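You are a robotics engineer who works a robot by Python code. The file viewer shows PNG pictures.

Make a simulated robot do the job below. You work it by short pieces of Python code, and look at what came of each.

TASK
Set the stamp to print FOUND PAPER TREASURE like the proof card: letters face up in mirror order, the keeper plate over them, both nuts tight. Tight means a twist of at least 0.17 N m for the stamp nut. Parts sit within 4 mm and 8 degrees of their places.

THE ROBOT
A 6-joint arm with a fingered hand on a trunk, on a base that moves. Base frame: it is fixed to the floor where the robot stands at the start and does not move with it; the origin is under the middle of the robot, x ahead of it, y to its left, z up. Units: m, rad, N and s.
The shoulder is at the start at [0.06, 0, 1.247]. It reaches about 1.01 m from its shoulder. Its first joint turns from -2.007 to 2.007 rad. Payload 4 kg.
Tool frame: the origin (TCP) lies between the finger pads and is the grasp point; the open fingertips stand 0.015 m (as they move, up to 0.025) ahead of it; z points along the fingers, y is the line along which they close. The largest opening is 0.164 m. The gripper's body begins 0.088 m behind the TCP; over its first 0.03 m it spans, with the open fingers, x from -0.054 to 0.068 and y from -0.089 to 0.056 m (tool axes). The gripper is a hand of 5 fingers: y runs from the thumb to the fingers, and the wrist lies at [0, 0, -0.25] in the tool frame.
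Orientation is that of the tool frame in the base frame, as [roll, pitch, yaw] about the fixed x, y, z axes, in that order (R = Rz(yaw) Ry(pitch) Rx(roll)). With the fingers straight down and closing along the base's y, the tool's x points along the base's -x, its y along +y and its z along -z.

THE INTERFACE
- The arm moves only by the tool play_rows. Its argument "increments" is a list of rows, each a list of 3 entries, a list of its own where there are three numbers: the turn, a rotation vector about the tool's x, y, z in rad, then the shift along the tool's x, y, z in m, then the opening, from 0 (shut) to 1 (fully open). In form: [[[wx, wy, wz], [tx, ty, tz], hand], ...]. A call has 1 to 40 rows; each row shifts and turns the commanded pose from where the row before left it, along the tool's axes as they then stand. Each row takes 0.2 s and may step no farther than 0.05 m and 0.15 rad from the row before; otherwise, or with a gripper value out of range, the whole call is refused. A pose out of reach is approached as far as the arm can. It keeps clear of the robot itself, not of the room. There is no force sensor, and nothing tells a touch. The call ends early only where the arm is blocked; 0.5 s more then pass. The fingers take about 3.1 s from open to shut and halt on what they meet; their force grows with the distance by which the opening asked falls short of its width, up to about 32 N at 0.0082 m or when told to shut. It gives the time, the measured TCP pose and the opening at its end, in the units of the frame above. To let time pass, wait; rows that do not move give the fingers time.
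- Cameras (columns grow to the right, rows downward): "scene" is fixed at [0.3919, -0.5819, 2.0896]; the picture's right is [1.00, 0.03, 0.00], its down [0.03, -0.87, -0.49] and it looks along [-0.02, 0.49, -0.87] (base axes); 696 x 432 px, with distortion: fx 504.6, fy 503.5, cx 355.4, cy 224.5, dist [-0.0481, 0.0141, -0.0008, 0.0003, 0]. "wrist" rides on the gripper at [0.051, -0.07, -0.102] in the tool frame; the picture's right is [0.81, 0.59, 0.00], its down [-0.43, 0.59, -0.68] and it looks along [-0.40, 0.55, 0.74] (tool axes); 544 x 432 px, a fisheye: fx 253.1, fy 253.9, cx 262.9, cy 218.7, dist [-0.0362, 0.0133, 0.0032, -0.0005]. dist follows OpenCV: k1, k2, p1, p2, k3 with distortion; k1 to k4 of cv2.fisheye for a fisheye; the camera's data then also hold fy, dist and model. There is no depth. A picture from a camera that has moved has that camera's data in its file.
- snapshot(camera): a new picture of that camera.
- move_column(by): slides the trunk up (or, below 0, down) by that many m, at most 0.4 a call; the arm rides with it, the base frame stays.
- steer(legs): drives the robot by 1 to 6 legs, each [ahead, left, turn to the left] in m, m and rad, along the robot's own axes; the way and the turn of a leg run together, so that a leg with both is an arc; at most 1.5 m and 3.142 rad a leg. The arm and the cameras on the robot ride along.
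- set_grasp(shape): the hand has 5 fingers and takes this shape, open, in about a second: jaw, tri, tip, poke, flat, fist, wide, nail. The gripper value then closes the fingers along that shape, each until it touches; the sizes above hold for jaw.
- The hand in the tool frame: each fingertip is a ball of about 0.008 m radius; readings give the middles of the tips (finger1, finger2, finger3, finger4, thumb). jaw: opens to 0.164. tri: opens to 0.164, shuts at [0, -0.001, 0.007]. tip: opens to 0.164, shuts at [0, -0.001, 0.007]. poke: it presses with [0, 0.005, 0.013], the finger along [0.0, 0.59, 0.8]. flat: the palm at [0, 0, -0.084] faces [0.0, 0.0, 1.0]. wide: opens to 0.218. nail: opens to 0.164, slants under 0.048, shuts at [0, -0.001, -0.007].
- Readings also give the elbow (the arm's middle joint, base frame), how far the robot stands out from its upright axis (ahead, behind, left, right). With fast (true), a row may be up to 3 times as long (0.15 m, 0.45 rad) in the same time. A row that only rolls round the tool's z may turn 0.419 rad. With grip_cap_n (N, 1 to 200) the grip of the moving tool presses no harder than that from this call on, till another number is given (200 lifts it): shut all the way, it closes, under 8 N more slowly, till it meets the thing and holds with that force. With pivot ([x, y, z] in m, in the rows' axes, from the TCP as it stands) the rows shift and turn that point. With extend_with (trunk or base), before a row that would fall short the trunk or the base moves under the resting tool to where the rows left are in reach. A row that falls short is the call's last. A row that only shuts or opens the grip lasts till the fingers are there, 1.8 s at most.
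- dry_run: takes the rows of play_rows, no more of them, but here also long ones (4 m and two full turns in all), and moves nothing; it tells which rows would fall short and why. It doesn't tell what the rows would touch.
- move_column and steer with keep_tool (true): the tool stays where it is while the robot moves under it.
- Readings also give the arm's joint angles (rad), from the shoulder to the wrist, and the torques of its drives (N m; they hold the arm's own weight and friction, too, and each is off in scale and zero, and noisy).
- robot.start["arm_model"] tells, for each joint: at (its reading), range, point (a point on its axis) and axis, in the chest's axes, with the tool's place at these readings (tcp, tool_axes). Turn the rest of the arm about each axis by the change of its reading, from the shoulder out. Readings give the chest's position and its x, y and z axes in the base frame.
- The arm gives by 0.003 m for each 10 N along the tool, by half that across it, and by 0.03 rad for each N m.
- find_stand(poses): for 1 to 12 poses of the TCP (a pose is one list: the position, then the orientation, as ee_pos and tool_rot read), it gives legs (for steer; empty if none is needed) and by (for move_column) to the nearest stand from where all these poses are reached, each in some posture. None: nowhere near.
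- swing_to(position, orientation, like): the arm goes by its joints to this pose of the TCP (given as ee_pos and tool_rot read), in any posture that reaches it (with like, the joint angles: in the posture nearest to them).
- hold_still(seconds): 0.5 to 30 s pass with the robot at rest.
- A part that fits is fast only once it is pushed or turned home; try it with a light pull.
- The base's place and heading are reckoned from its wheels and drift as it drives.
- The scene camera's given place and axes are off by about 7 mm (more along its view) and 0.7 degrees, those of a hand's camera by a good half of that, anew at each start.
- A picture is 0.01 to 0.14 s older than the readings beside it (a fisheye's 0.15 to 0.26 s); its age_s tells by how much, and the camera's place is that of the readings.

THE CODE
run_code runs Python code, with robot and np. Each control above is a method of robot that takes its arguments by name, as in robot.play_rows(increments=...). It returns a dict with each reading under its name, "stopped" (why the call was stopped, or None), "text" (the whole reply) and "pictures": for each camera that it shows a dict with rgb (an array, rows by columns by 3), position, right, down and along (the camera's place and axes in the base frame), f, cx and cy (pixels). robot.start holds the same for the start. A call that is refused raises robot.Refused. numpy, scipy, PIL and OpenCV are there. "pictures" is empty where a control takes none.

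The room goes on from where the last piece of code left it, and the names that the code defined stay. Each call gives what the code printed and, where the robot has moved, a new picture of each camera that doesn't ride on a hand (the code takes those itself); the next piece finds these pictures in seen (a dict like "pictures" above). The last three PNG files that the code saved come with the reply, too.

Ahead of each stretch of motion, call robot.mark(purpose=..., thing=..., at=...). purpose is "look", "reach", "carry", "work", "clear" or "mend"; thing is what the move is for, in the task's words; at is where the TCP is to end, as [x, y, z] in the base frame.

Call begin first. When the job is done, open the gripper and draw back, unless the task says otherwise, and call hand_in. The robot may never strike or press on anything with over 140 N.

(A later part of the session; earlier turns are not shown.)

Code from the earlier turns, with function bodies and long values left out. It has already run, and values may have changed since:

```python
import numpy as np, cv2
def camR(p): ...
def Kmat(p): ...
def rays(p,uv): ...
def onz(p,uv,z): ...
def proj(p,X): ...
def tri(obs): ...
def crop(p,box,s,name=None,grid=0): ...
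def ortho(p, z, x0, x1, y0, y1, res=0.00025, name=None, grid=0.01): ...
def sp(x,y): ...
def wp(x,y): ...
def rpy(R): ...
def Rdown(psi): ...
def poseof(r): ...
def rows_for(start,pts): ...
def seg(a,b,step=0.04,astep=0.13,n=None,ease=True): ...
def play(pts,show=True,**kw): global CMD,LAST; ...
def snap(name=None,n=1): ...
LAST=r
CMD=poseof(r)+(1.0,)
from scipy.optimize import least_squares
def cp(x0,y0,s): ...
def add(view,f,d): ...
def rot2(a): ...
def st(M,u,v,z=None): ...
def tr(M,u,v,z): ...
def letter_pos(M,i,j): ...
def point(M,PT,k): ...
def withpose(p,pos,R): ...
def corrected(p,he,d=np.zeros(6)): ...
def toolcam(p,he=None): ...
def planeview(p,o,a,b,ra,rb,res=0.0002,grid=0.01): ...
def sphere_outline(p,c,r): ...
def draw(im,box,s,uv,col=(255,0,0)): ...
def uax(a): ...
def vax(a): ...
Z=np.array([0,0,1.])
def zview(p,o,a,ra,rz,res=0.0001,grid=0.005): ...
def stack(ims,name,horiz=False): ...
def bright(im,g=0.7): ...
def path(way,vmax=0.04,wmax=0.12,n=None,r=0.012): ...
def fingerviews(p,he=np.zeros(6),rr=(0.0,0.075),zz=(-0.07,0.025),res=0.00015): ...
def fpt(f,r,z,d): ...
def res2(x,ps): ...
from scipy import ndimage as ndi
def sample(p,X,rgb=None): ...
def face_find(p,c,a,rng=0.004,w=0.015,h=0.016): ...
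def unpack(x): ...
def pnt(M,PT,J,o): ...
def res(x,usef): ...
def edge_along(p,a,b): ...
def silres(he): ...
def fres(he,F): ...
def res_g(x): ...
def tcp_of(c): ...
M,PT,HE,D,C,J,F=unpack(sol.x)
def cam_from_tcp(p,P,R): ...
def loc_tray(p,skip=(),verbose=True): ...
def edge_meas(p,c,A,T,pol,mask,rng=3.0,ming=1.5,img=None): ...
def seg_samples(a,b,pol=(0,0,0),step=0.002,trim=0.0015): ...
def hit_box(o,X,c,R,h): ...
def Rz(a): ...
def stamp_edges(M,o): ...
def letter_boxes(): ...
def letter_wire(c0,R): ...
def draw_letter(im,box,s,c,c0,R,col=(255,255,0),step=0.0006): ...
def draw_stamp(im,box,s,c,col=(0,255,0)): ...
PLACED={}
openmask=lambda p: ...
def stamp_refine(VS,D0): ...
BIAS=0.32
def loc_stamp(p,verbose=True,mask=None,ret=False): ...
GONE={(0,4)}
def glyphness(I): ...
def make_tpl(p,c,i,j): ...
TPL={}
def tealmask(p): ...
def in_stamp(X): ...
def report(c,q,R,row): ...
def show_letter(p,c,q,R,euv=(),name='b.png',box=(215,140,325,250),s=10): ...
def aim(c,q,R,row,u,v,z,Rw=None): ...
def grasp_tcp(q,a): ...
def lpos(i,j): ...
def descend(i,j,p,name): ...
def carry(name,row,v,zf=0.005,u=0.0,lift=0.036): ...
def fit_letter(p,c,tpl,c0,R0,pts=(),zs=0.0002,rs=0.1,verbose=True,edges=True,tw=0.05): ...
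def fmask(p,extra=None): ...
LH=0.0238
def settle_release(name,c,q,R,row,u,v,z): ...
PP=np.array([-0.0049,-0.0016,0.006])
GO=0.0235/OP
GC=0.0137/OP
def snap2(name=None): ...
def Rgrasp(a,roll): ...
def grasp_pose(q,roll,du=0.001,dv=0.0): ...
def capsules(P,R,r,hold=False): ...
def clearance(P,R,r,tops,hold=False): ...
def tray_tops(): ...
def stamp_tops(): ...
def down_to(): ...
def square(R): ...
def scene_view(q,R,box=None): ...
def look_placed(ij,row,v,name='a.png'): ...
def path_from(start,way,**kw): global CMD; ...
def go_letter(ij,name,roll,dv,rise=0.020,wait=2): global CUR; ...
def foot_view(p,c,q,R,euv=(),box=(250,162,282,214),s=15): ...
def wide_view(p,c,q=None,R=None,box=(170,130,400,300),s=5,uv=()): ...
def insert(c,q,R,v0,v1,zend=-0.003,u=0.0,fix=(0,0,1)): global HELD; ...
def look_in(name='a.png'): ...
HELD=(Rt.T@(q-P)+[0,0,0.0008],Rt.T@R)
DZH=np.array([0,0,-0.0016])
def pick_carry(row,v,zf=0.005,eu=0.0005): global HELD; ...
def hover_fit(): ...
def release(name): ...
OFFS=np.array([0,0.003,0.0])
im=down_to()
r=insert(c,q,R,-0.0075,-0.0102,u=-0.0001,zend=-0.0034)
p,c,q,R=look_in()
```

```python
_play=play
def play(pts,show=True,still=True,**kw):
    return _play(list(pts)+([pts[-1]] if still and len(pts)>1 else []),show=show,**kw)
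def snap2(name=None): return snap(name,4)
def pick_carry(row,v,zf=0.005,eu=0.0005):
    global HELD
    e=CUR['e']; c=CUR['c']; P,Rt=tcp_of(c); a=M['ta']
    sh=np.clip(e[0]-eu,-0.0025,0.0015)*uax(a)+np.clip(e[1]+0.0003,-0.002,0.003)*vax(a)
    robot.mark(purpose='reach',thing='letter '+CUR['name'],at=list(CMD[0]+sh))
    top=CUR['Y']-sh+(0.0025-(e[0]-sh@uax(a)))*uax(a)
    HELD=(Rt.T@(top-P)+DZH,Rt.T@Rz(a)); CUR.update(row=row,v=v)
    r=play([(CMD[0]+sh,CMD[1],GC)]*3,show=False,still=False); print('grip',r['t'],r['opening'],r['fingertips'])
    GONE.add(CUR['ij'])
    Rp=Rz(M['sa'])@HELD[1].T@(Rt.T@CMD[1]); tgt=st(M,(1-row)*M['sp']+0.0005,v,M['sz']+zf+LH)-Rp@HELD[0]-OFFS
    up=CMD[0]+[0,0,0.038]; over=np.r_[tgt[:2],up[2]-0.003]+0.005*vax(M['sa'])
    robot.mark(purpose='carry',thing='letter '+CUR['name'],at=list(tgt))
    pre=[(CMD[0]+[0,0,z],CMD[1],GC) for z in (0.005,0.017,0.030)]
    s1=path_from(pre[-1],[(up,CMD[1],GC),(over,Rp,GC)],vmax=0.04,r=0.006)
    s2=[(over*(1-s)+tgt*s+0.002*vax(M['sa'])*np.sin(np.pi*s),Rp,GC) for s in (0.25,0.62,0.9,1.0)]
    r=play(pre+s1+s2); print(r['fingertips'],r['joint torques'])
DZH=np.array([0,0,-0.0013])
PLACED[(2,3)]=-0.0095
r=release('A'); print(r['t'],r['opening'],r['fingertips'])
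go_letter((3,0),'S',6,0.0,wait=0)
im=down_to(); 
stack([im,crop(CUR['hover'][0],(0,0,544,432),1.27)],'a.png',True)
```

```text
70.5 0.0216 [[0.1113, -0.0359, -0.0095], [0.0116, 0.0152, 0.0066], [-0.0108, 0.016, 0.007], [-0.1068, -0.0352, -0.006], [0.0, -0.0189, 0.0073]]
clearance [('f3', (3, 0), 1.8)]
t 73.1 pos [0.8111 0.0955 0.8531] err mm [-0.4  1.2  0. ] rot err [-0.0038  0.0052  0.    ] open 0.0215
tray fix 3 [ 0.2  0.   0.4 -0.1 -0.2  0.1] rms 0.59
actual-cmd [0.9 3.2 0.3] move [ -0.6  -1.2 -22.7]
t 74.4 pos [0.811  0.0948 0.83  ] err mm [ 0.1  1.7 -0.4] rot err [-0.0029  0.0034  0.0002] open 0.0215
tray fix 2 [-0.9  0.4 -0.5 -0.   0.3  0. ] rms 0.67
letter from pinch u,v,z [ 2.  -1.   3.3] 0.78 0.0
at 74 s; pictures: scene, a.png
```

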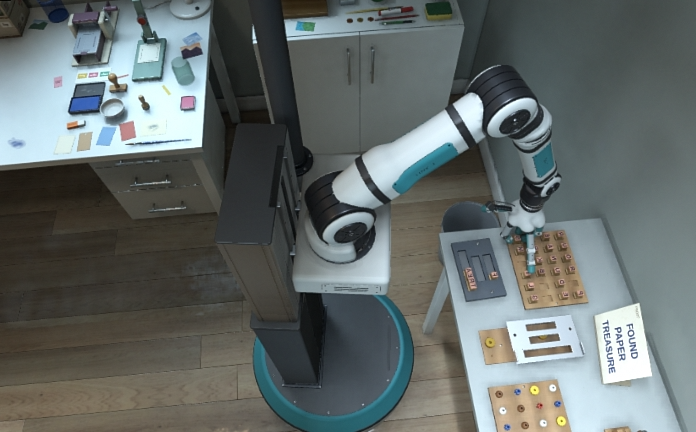

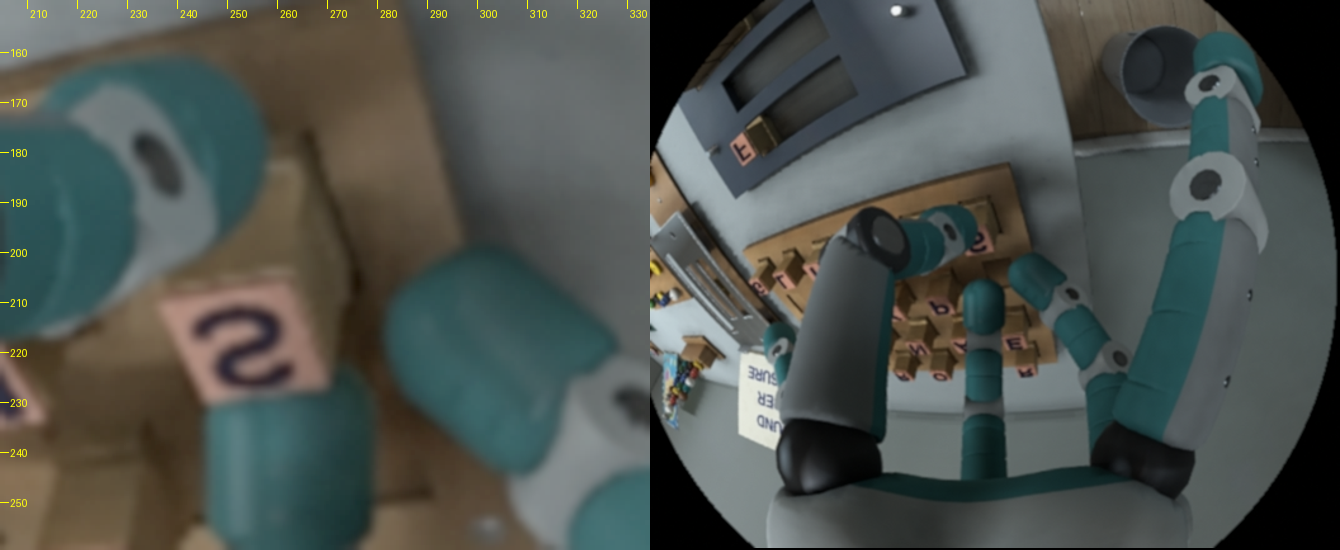

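```python
def tray_edges(o):
    E=[]; U_=uax(M['ta']); V_=vax(M['ta'])
    cs=[tr(M,a*M['tu'],b*M['tv'],M['tz']) for a,b in ((1,1),(1,-1),(-1,-1),(-1,1))]
    for k,out in enumerate((U_,-V_,-U_,V_)):
        if (o-cs[k])@out<0.005: E.append(seg_samples(cs[k],cs[(k+1)%4],(0,0,0),0.005))
        elif (o-cs[k])@out>0.04: E.append(seg_samples(cs[k],cs[(k+1)%4],-out,0.005))
    return E
def loc_tray(p,skip=(),verbose=True,ret=False):
    c=corrected(p,HE); mask=fmask(p); d=np.zeros(6); gray=p['rgb'].mean(-1)
    for it,rng in enumerate((5,2.5,2)):
        X=[];U_=[]
        for i in range(4):
            for j in range(6):
                if (i,j) in skip or (i,j) in GONE: continue
                q=lpos(i,j)-0.0007*Z; uv=proj(c,q)[0]
                if not(15<uv[0]<530 and 15<uv[1]<300): continue
                Y,sc,cv=face_find(c,q,M['ta'],rng=0.005)
                if Y is not None and sc>0.45 and cv<0.01: X.append(q); U_.append(proj(c,Y)[0])
        X=np.array(X).reshape(-1,3); U_=np.array(U_).reshape(-1,2)
        A,T,PL=[np.concatenate(x) for x in zip(*(tray_edges(c['position'])+stamp_edges(M,c['position'])))]
        keep=np.ones(len(A),bool)
        for t,a in list(tray_tops().values())+list(stamp_tops().values()): keep&=~hit_box(c['position'],A,t-0.012*Z,Rz(a),np.array([0.012,0.0095,0.0135]))
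        A,T,PL=A[keep],T[keep],PL[keep]; i,uv,n,g=edge_meas(p,c,A,T,PL,mask,rng,2.5); w=np.minimum(g/6,1)*0.5
        sg=np.sign(ndi.map_coordinates(gray,(uv+1.2*n).T[::-1],order=1)-ndi.map_coordinates(gray,(uv-1.2*n).T[::-1],order=1))
        def f(d):
            cc=corrected(p,HE,d)
            return np.r_[((proj(cc,X)-U_)/0.7).ravel() if len(X) else [],(((proj(cc,A[i])-uv)*n).sum(1)+BIAS*sg)*w/0.5,d/np.array([.0015,.0015,.0007]+[.001]*3)]
        s=least_squares(f,d,x_scale=1e-3,loss='soft_l1'); d=s.x; c=corrected(p,HE,d)
    if verbose: print('tray fix',len(X),len(i),(d*1e3).round(1),'med',np.median(np.abs(s.fun[:-6])).round(2))
    return (c,uv) if ret else c
p=CUR['p']; c,uv=loc_tray(p,skip=[CUR['ij']],ret=True); P,Rt=tcp_of(c)
I,Y,sc,cv=make_tpl(p,c,*CUR['ij']); TPL[CUR['ij']]=I; e=Y-(P+Rt@PP); e=np.r_[rot2(-M['ta'])@e[:2],e[2]]; print((e*1e3).round(1),((P-CMD[0])*1e3).round(1)); CUR.update(c=c,Y=Y,e=e)
pick_carry(2,-0.0095+0.015+0.004)
p,c,q,R=hover_fit()
```

```text
tray fix 1 169 [-1.3  1.6 -1.2 -0.3 -0.4  1. ] med 0.81
[ 1.5 -0.8  3.9] [-1.   4.2 -0.5]
grip 75.5 0.0179 [[0.1067, -0.0352, -0.0046], [0.0064, 0.0059, 0.0026], [-0.0082, 0.0126, 0.0062], [-0.1047, -0.0344, -0.0036], [-0.0001, -0.0123, 0.0038]]
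t 78.9 pos [0.6626 0.0094 0.8396] err mm [1.3 3.1 0.2] rot err [ 0.0006  0.0031 -0.0032] open 0.0161
[[0.0943, -0.0311, 0.0032], [0.006, 0.0102, 0.0045], [-0.0073, 0.0125, 0.0056], [-0.0887, -0.0285, 0.0052], [-0.0003, -0.014, 0.0063]] [1.65, -14.27, 0.1, -2.31, 0.11, 0.15, -0.14]
stamp fix 58 [-1.3  0.9 -2.4  0.   0.1 -0. ] med px 0.17
actual-cmd [-1.   4.7 -1.4] expected top in tool [-6.4  0.5  0.9]
letter fit: edges 23 near 4 tex rms 0.063 cover 0.79
top in tool [-5.9 -1.6 -0.3] | tilt about u,v, yaw (deg) [ 0.3 -0.5 -0.7] | foot u,v,z [-2.05 11.32  4.79]
letter fit: edges 23 near 4 tex rms 0.063 cover 0.81
top in tool [-7.4  0.2  2.2] | tilt about u,v, yaw (deg) [ 0.9 -0.2 -0.9] | foot u,v,z [-0.04 10.52  2.4 ]
letter fit: edges 23 near 4 tex rms 0.057 cover 0.8
top in tool [-6.7 -0.7  1. ] | tilt about u,v, yaw (deg) [ 0.6 -0.6 -0.8] | foot u,v,z [-0.96 10.92  3.6 ]
at 79 s; pictures: scene, a.png
```

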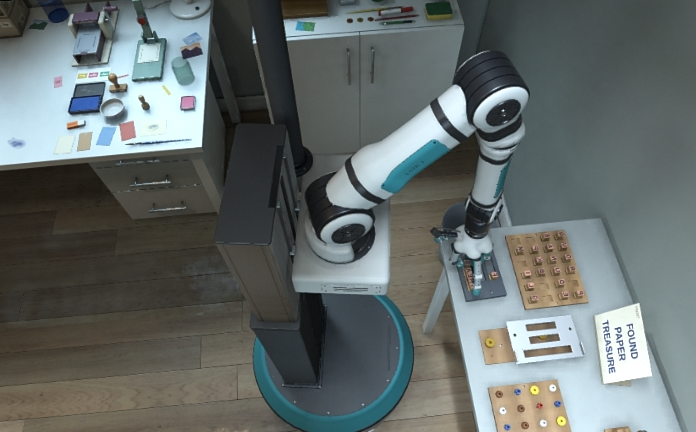

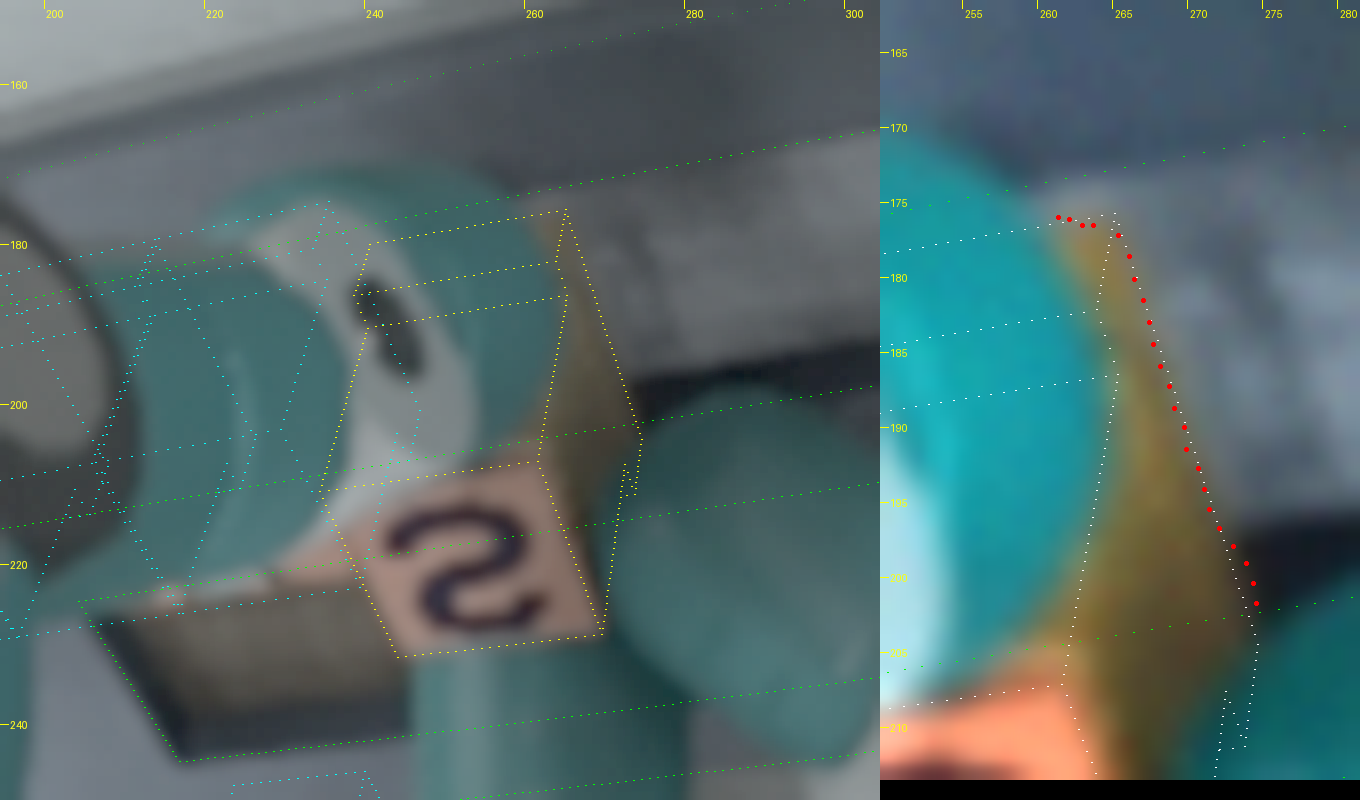

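```python
def hover_fit(show=True):
    p=snap(None,6); c=loc_stamp(p); P,Rt=tcp_of(c); print('actual-cmd',((P-CMD[0])*1e3).round(1),'expected top in tool',(HELD[0]*1e3).round(1),'open',LAST['opening'])
    return refit(p,c)
def refit(p,c,wt=0.55,pts=()):
    P,Rt=tcp_of(c)
    q,R,euv=fit_letter(p,c,TPL[CUR['ij']],P+Rt@HELD[0],Rt@HELD[1],zs=0.00005,pts=pts); report(c,q,R,CUR['row'])
    un=(q-P)@R[:,0]-((q-P)@Rt[:,2])*(Rt[:,2]@R[:,0]); ray=(q-c['position'])/(c['position'][2]-q[2]); dz=np.clip((0.0023-un)/(ray@R[:,0]),-0.003,0.003)
    print('top.n %.2f -> thumb says dz %.2f'%(un*1e3,dz*1e3))
    q,R,euv=fit_letter(p,c,TPL[CUR['ij']],q+wt*dz*ray,R,zs=0.00005,pts=pts); report(c,q,R,CUR['row'])
    stack([wide_view(p,c,q,R,(195,150,305,250),8),foot_view(p,c,q,R,euv)],'a.png',True)
    return p,c,q,R
p,c,q,R=refit(p,c)
r=insert(c,q,R,0.0085,0.0045,u=0.0,zend=-0.0034)
p,c,q,R=look_in()
```

```text
letter fit: edges 23 near 4 tex rms 0.057 cover 0.8
top in tool [-6.7 -0.7  1. ] | tilt about u,v, yaw (deg) [ 0.6 -0.6 -0.8] | foot u,v,z [-0.96 10.92  3.6 ]
top.n 1.61 -> thumb says dz 0.75
letter fit: edges 23 near 4 tex rms 0.058 cover 0.81
top in tool [-6.9 -0.4  1.4] | tilt about u,v, yaw (deg) [ 0.7 -0.5 -0.9] | foot u,v,z [-0.61 10.79  3.18]
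t 80.6 pos [0.6617 0.0039 0.8328] err mm [-1.2  3.7  0. ] rot err [-0.0004  0.0049 -0.0054] open 0.0165
[2.59, -15.27, -0.11, -2.0, -0.08, 0.77, -0.1]
stamp fix 63 [-1.2  0.8  0.5  0.  -0.1  0. ] med px 0.2
actual-cmd [-1.4  4.7 -0.7]
if rigid: top in tool [-6.9 -0.4  1.4] | tilt about u,v, yaw (deg) [ 0.8 -0.4 -0.1] | foot u,v,z [-0.47  4.65 -2.67]
letter fit: edges 0 near 0 tex rms 0.07 cover 0.81
seen:     top in tool [-6.3 -0.6  1.3] | tilt about u,v, yaw (deg) [ 0.9 -0.7 -0.3] | foot u,v,z [-0.68  5.16 -2.64]
at 81 s; pictures: scene, a.png
```

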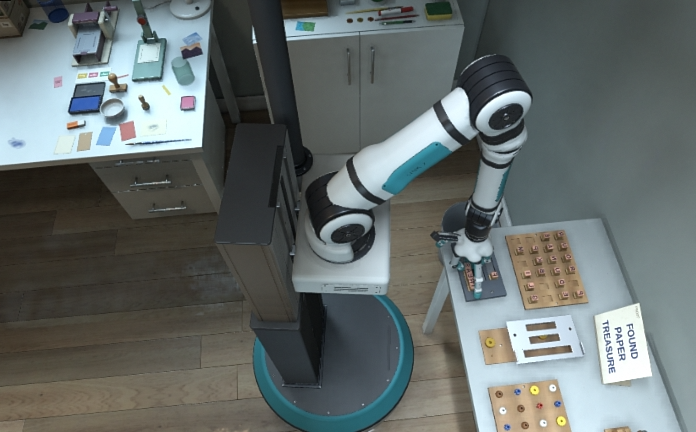

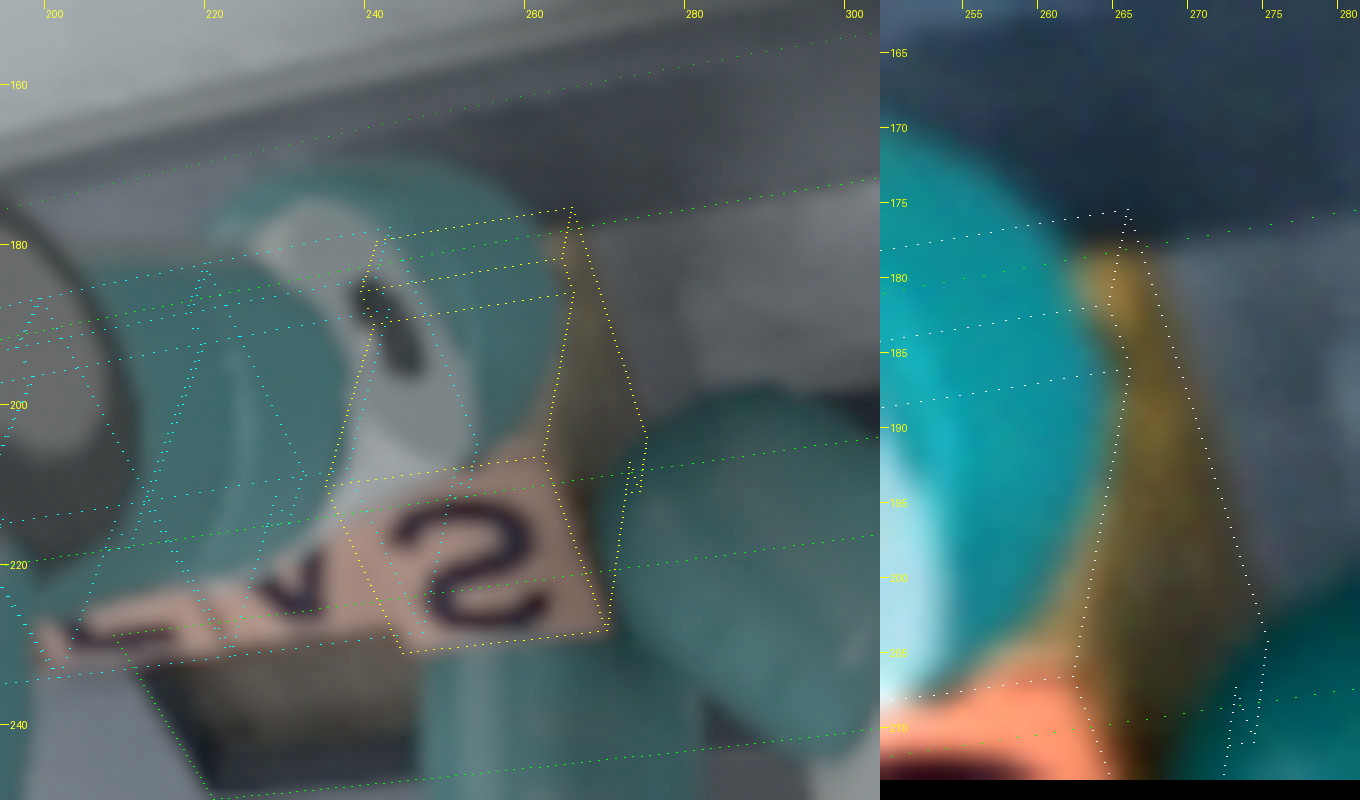

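```python
src=open('h7.py').read()
import inspect
def pick_carry(row,v,zf=0.005,eu=0.0005):
    global HELD
    e=CUR['e']; c=CUR['c']; P,Rt=tcp_of(c); a=M['ta']
    sh=np.clip(e[0]-eu,-0.0025,0.0015)*uax(a)+np.clip(e[1]+0.0001,-0.002,0.005)*vax(a)
    robot.mark(purpose='reach',thing='letter '+CUR['name'],at=list(CMD[0]+sh))
    top=CUR['Y']-sh+(0.0023-(e[0]-sh@uax(a)))*uax(a)
    HELD=(Rt.T@(top-P)+DZH,Rt.T@Rz(a)); CUR.update(row=row,v=v)
    pre=[(CMD[0]+sh*0.6,CMD[1],CMD[2])] if np.linalg.norm(sh)>0.0035 else []
    r=play(pre+[(CMD[0]+sh,CMD[1],GC)]*3,show=False,still=False); print('grip',r['t'],r['opening'],r['fingertips'])
    GONE.add(CUR['ij'])
    Rp=Rz(M['sa'])@HELD[1].T@(Rt.T@CMD[1]); tgt=st(M,(1-row)*M['sp']+0.0005,v,M['sz']+zf+LH)-Rp@HELD[0]-OFFS
    up=CMD[0]+[0,0,0.038]; over=np.r_[tgt[:2],up[2]-0.003]+0.005*vax(M['sa'])
    robot.mark(purpose='carry',thing='letter '+CUR['name'],at=list(tgt))
    pre=[(CMD[0]+[0,0,z],CMD[1],GC) for z in (0.005,0.017,0.030)]
    s1=path_from(pre[-1],[(up,CMD[1],GC),(over,Rp,GC)],vmax=0.04,r=0.006)
    s2=[(over*(1-s)+tgt*s+0.002*vax(M['sa'])*np.sin(np.pi*s),Rp,GC) for s in (0.25,0.62,0.9,1.0)]
    r=play(pre+s1+s2); print(r['fingertips'],r['joint torques'])
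WL=0.01493
for k in range(5): PLACED[(2,k)]=-M['L8']/2+WL*(k+0.5)
OFFS=np.array([-0.0006,0.0036,-0.0006]); OFFT=np.array([0.0003,0.0026,0.0003])
for dv in (0.003,0.004,0.005):
    P_,R_=grasp_pose(lpos(0,1),5.5,dv=dv); print(dv,clearance(P_,R_,0.0197,tray_tops()))
r=release('S'); print(r['t'],r['opening'],r['fingertips'])
go_letter((0,1),'U',5.5,0.0045,wait=0)
im=down_to(); 
stack([im,crop(CUR['hover'][0],(0,0,544,432),1.27)],'a.png',True)
```

```text
0.003 [('t', (1, 1), 3.0), ('f2', (0, 0), -0.6), ('f2', (0, 1), 2.9), ('f3', (0, 1), 1.8)]
0.004 [('t', (1, 1), 3.0), ('f2', (0, 0), 0.0), ('f2', (0, 1), 1.9), ('f3', (0, 1), 1.8)]
0.005 [('t', (1, 1), 3.0), ('f2', (0, 0), 0.6), ('f2', (0, 1), 1.0), ('f3', (0, 1), 1.8)]
82.1 0.0226 [[0.1061, -0.0351, -0.0062], [0.0105, 0.0148, 0.0066], [-0.0106, 0.0163, 0.0063], [-0.1064, -0.0351, -0.005], [-0.0002, -0.019, 0.0068]]
clearance [('t', (1, 1), 3.0), ('f2', (0, 0), 0.3), ('f2', (0, 1), 1.4), ('f3', (0, 1), 1.8)]
t 85.3 pos [0.9429 0.0696 0.8532] err mm [ 0.8 -1.  -0.3] rot err [-0.0003 -0.0021  0.0001] open 0.0237
tray fix 14 42 [ 0.8  0.3  1.1  0.  -0.  -0.2] med 0.38
actual-cmd [0.2 1.  0.1] move [  0.1   1.6 -22.8]
t 86.5 pos [0.9442 0.0733 0.8297] err mm [ 2.   1.1 -0.9] rot err [-0.0026 -0.0021  0.002 ] open 0.0237
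tray fix 9 40 [-1.4 -0.4 -0.3  0.  -0.2 -0.1] med 0.32
letter from pinch u,v,z [-1.   4.3  3.4] 0.8 0.0
at 87 s; pictures: scene, a.png
```

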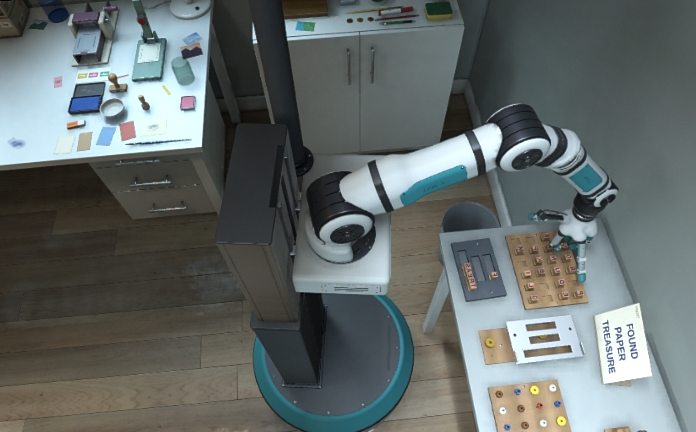

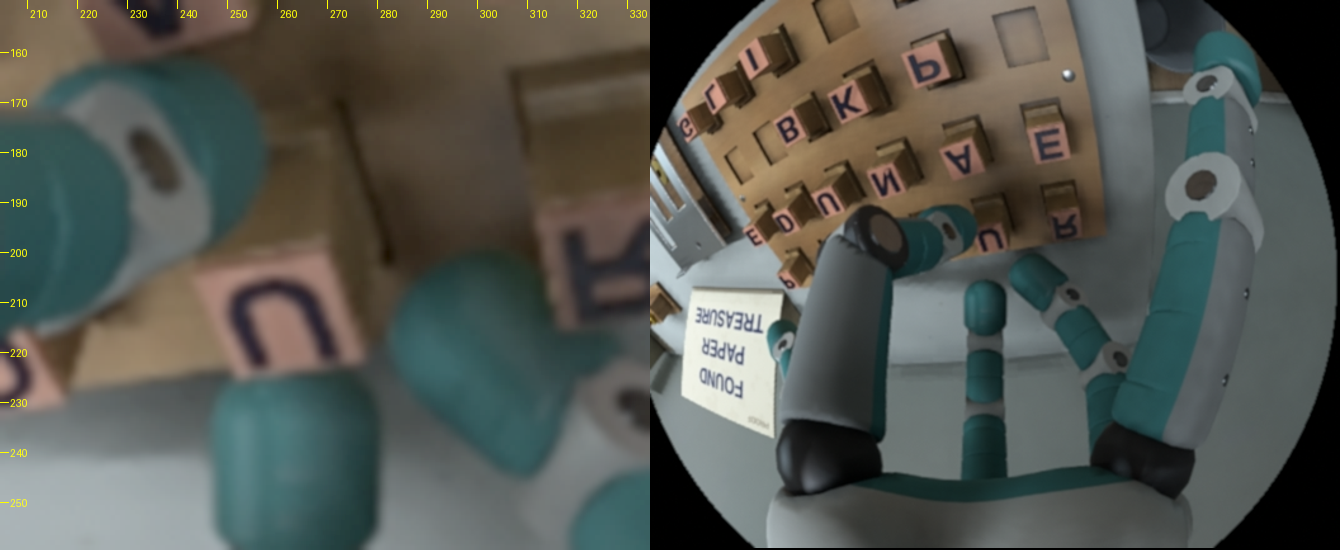

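```python
pick_carry(2,PLACED[(2,4)]+WL+0.0035)
p,c,q,R=hover_fit()
```

```text
grip 87.8 0.0182 [[0.1058, -0.0347, -0.0048], [0.0064, 0.0068, 0.002], [-0.0097, 0.0134, 0.005], [-0.1039, -0.0345, -0.002], [0.0001, -0.0121, 0.004]]
t 91.9 pos [0.6597 0.0205 0.8412] err mm [0.2 1.1 0.7] rot err [-0.0014  0.0041 -0.0041] open 0.0159
[[0.0889, -0.0289, 0.0044], [0.0065, 0.0077, 0.0032], [-0.0091, 0.0115, 0.0062], [-0.1007, -0.0319, -0.0007], [-0.0001, -0.0143, 0.0052]] [0.79, -14.91, 0.28, -3.6, 0.04, 0.24, -0.13]
stamp fix 85 [-1.5  0.9  0.5  0.  -0.   0. ] med px 0.14
actual-cmd [-1.5  2.8  1. ] expected top in tool [-6.1  0.4  1.3] open 0.0159
letter fit: edges 20 near 3 tex rms 0.06 cover 0.78
top in tool [-7.1 -0.6  1.5] | tilt about u,v, yaw (deg) [ 0.2 -0.3 -2. ] | foot u,v,z [-1.03 21.69  6.6 ]
top.n 2.01 -> thumb says dz 0.31
letter fit: edges 20 near 3 tex rms 0.062 cover 0.8
top in tool [-7.2 -0.4  1.6] | tilt about u,v, yaw (deg) [ 0.3 -0.1 -2.1] | foot u,v,z [-0.95 21.63  6.43]
at 92 s; pictures: scene, a.png
```

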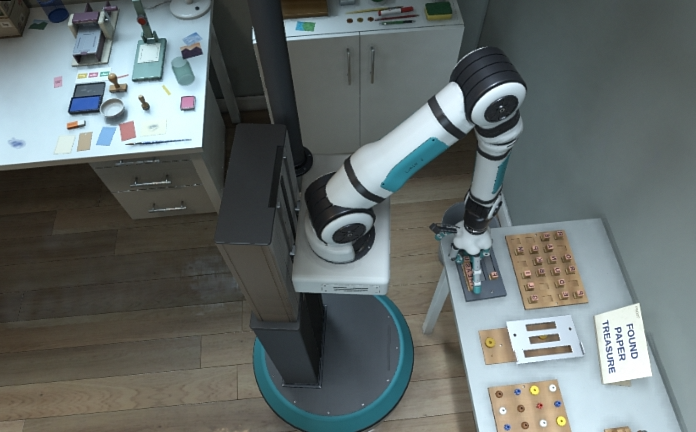

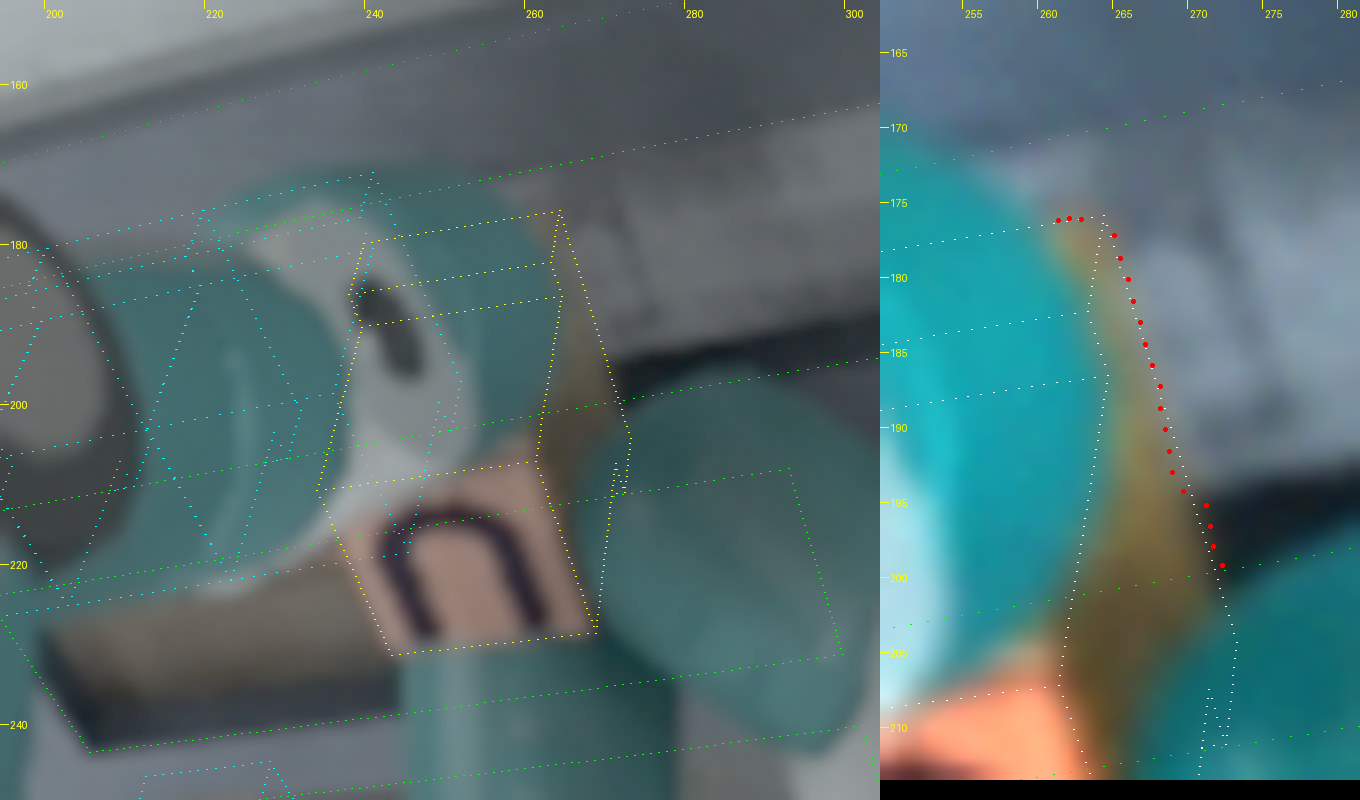

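```python
r=insert(c,q,R,0.0218,0.0200,u=0.0003,zend=-0.0034)
p,c,q,R=look_in()
```

```text
t 93.4 pos [0.661  0.0184 0.8307] err mm [0.2 0.5 0.1] rot err [-0.0031  0.0008 -0.0057] open 0.0158
[1.81, -15.46, -0.33, -2.32, 0.0, 0.35, -0.04]
stamp fix 84 [-0.7  0.7 -1.4  0.1  0.  -0.1] med px 0.18
actual-cmd [-1.2  3.3 -0.3]
if rigid: top in tool [-7.2 -0.4  1.6] | tilt about u,v, yaw (deg) [0.2 0.  0. ] | foot u,v,z [ 0.57 20.44 -4.65]
letter fit: edges 0 near 0 tex rms 0.056 cover 0.81
seen:     top in tool [-6.8 -0.2  1.6] | tilt about u,v, yaw (deg) [-0.   0.2  0.3] | foot u,v,z [ 0.57 20.83 -4.63]
at 93 s; pictures: scene, a.png
```

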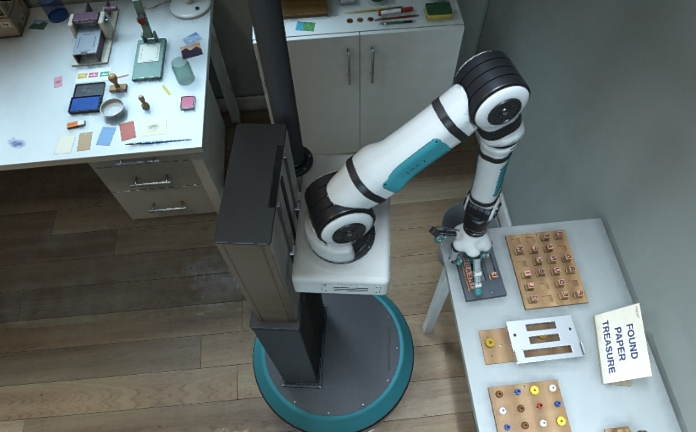

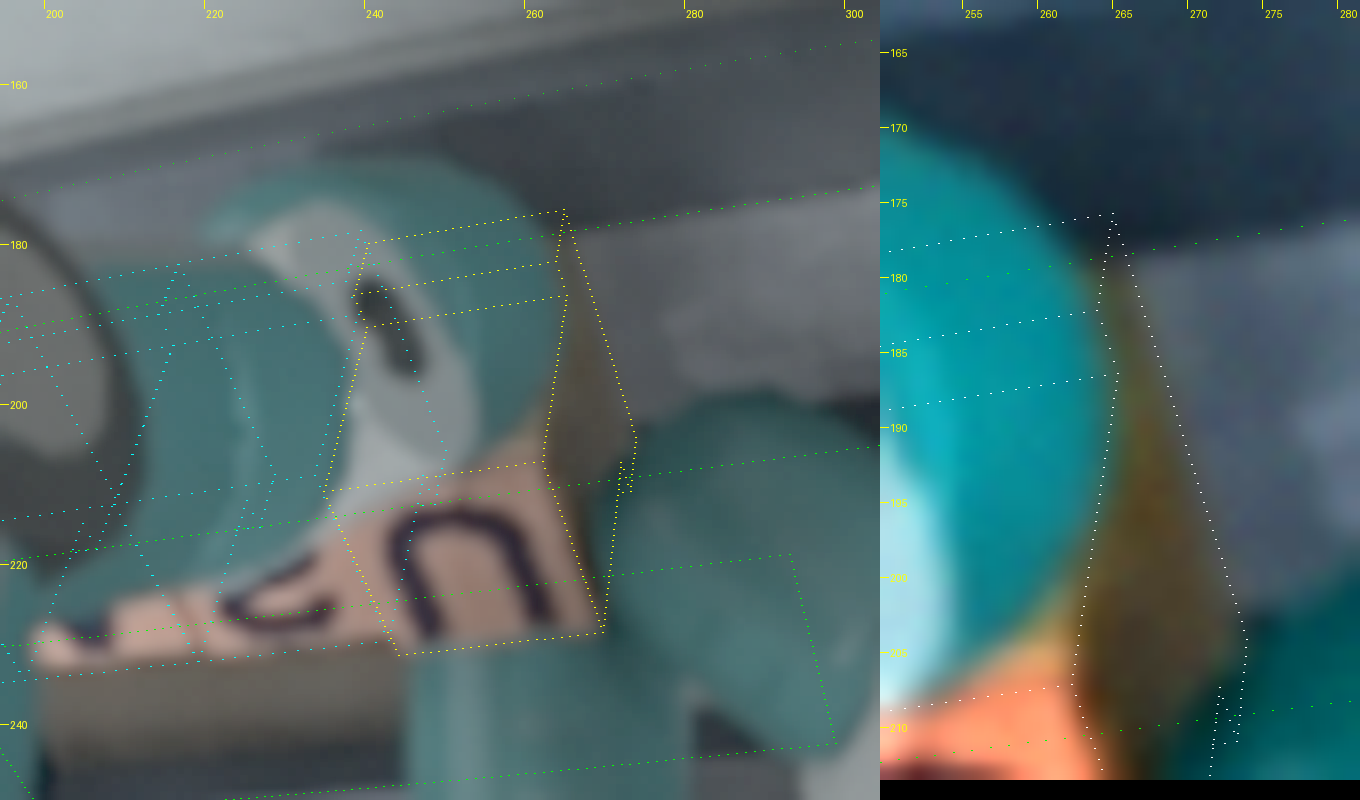

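```python
WL=0.0150
for k in range(6): PLACED[(2,k)]=-M['L8']/2+WL*(k+0.5)
r=release('U'); print(r['t'],r['opening'],r['fingertips'])
go_letter((0,0),'R',7.5,0.0,wait=0)
im=down_to(); 
stack([im,crop(CUR['hover'][0],(0,0,544,432),1.27)],'a.png',True)
```

```text
94.9 0.0241 [[0.1072, -0.0353, -0.0066], [0.0106, 0.0152, 0.0066], [-0.0116, 0.0155, 0.0054], [-0.1025, -0.033, -0.0022], [-0.0002, -0.0186, 0.0066]]
clearance [('f3', (0, 0), 1.8)]
t 98.1 pos [0.9386 0.1128 0.8557] err mm [2.  1.6 2.2] rot err [-0.0002  0.0041 -0.0027] open 0.0237
tray fix 7 20 [ 0.6  0.2  1.  -0.3 -0.   0.4] med 0.28
actual-cmd [1.2 3.  2.1] move [ -0.9  -0.4 -25. ]
t 99.3 pos [0.937  0.1119 0.8282] err mm [ 1.3  1.1 -0.3] rot err [-0.0002  0.0041 -0.0027] open 0.0237
tray fix 5 14 [-0.1  0.1 -0.1  0.4 -0.1  0.1] med 0.76
letter from pinch u,v,z [-1.   2.1  5.6] 0.83 0.02
at 99 s; pictures: scene, a.png
```

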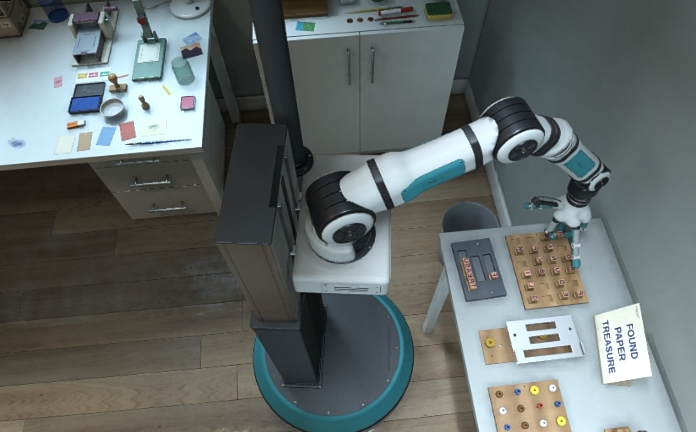

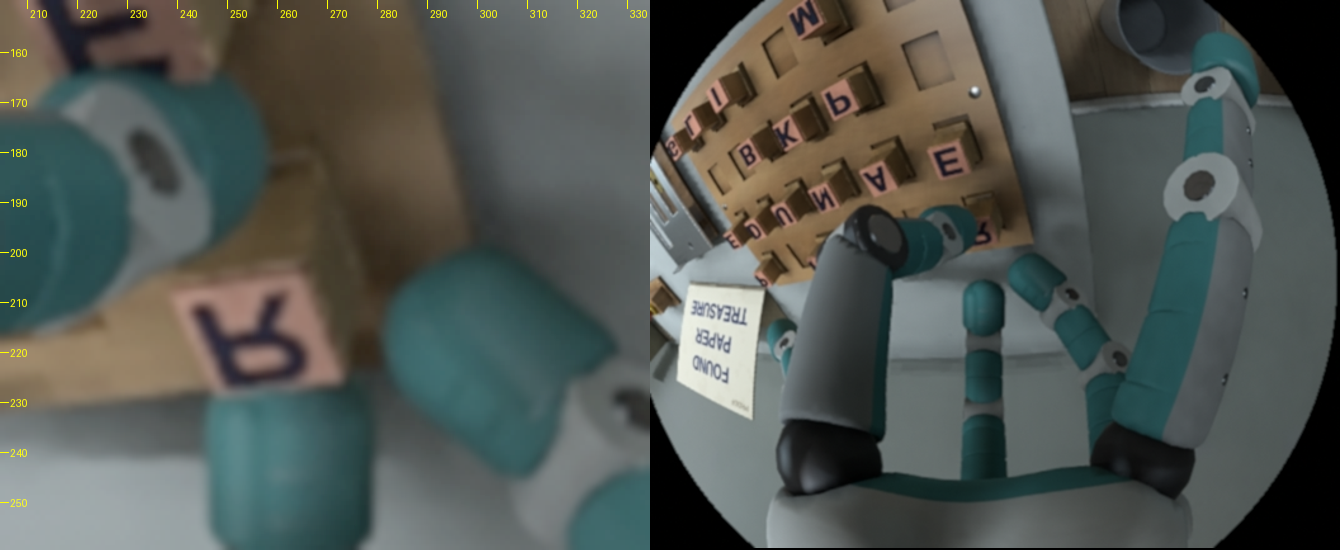

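```python
def pick_carry(row,v,zf=0.005,eu=0.0005,h=0.003):
    global HELD
    e=CUR['e']; c=CUR['c']; P,Rt=tcp_of(c); a=M['ta']
    sh=np.clip(e[0]-eu,-0.0025,0.0015)*uax(a)+np.clip(e[1]+0.0001,-0.002,0.005)*vax(a)+(np.clip(e[2]-h,-0.003,0.003) if abs(e[2]-h)>0.0008 else 0)*Z
    robot.mark(purpose='reach',thing='letter '+CUR['name'],at=list(CMD[0]+sh))
    top=CUR['Y']-sh+(0.0023-(e[0]-sh@uax(a)))*uax(a)
    HELD=(Rt.T@(top-P)+DZH,Rt.T@Rz(a)); CUR.update(row=row,v=v)
    pre=[(CMD[0]+sh*0.8,CMD[1],CMD[2])] if np.linalg.norm(sh)>0.003 else []
    r=play(pre+[(CMD[0]+sh,CMD[1],GC)]*3,show=False,still=False); print('grip',r['t'],r['opening'],r['fingertips'])
    GONE.add(CUR['ij'])
    Rp=Rz(M['sa'])@HELD[1].T@(Rt.T@CMD[1]); tgt=st(M,(1-row)*M['sp']+0.0005,v,M['sz']+zf+LH)-Rp@HELD[0]-OFFS
    up=CMD[0]+[0,0,0.038]; over=np.r_[tgt[:2],up[2]-0.003]+0.005*vax(M['sa'])
    robot.mark(purpose='carry',thing='letter '+CUR['name'],at=list(tgt))
    pre=[(CMD[0]+[0,0,z],CMD[1],GC) for z in (0.005,0.017,0.030)]
    s1=path_from(pre[-1],[(up,CMD[1],GC),(over,Rp,GC)],vmax=0.04,r=0.006)
    s2=[(over*(1-s)+tgt*s+0.002*vax(M['sa'])*np.sin(np.pi*s),Rp,GC) for s in (0.25,0.62,0.9,1.0)]
    r=play(pre+s1+s2); print(r['fingertips'],r['joint torques'])
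pick_carry(2,PLACED[(2,5)]+WL+0.0045)
p,c,q,R=hover_fit()
P,Rt=tcp_of(c); print(clearance(P-Z*(in_stamp(q-R[:,2]*LH)[2]+0.003),Rt,0.0165,stamp_tops(),True))
```

```text
grip 101.0 0.0162 [[0.0996, -0.0325, -0.0004], [0.0057, 0.0073, 0.0037], [-0.009, 0.0134, 0.0062], [-0.1, -0.0323, 0.0001], [0.0003, -0.0127, 0.0054]]
t 105.0 pos [0.6579 0.0377 0.84  ] err mm [ 1.4  2.1 -0.7] rot err [-0.0008  0.005  -0.0035] open 0.0162
[[0.09, -0.029, 0.0051], [0.0072, 0.0074, 0.0035], [-0.0081, 0.0125, 0.0052], [-0.1, -0.0323, 0.0001], [0.0004, -0.0141, 0.0043]] [0.48, -15.99, -0.54, -2.82, -0.03, 0.12, -0.1]
stamp fix 78 [-0.   2.   0.2  0.  -0.   0.1] med px 0.22
actual-cmd [ 0.4  4.3 -0.2] expected top in tool [-6.1  0.4  1.7] open 0.0162
letter fit: edges 25 near 6 tex rms 0.088 cover 0.66
top in tool [-5.1 -1.5  1.7] | tilt about u,v, yaw (deg) [-3.6 -2.5 -0.4] | foot u,v,z [ 0.47 39.32  5.49]
top.n 0.25 -> thumb says dz 2.39
letter fit: edges 25 near 5 tex rms 0.076 cover 0.71
top in tool [-5.9 -0.5  3.1] | tilt about u,v, yaw (deg) [-3.4 -1.4 -0.5] | foot u,v,z [ 1.23 38.81  4.15]
[]
at 105 s; pictures: scene, a.png
```

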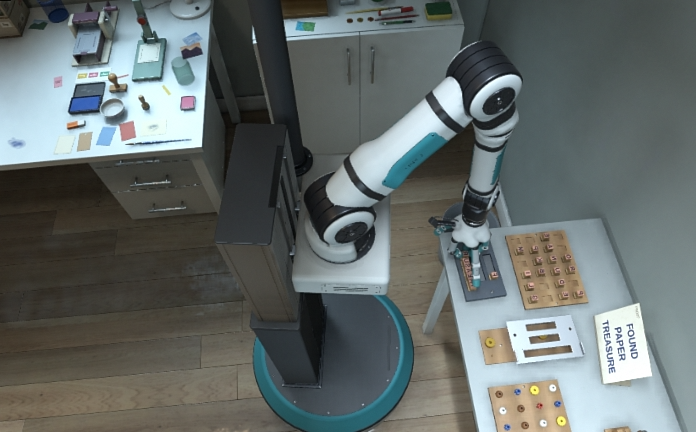

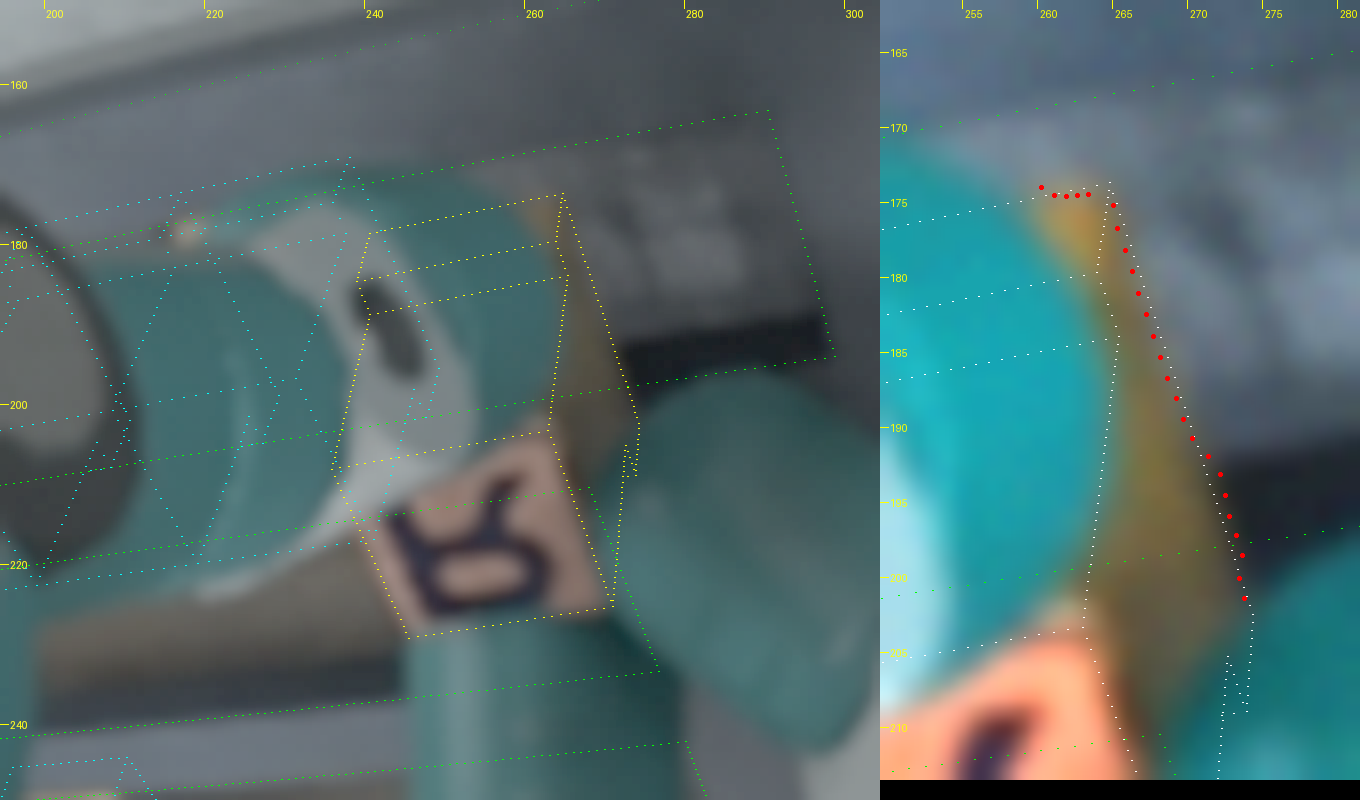

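```python
p,c,q,R=refit(p,c,wt=0.85)
r=insert(c,q,R,0.0375,0.0348,u=0.0001,zend=-0.0034)
p,c,q,R=look_in()
```

```text
letter fit: edges 25 near 6 tex rms 0.088 cover 0.66
top in tool [-5.1 -1.5  1.7] | tilt about u,v, yaw (deg) [-3.6 -2.5 -0.4] | foot u,v,z [ 0.47 39.32  5.49]
top.n 0.25 -> thumb says dz 2.39
letter fit: edges 25 near 5 tex rms 0.074 cover 0.71
top in tool [-6.3  0.   3.8] | tilt about u,v, yaw (deg) [-3.3 -0.9 -0.4] | foot u,v,z [ 1.68 38.5   3.43]
t 106.5 pos [0.6569 0.0342 0.836 ] err mm [1.3 2.5 2.2] rot err [ 0.0011 -0.0045 -0.0022] open 0.0158
[1.42, -13.58, -0.03, -0.93, 0.22, 0.63, -0.21]
stamp fix 79 [-0.3  0.4 -0.4 -0.   0.1  0. ] med px 0.16
actual-cmd [-0.   5.1  0.7]
if rigid: top in tool [-6.3  0.   3.8] | tilt about u,v, yaw (deg) [-3.4 -1.5  0.1] | foot u,v,z [ 0.11 35.63 -2.52]
letter fit: edges 0 near 0 tex rms 0.266 cover 0.34
seen:     top in tool [-2.4 -2.6  3.5] | tilt about u,v, yaw (deg) [-2.6 -0.9 -0. ] | foot u,v,z [-3.94 38.83 -2.58]
at 106 s; pictures: scene, a.png
```

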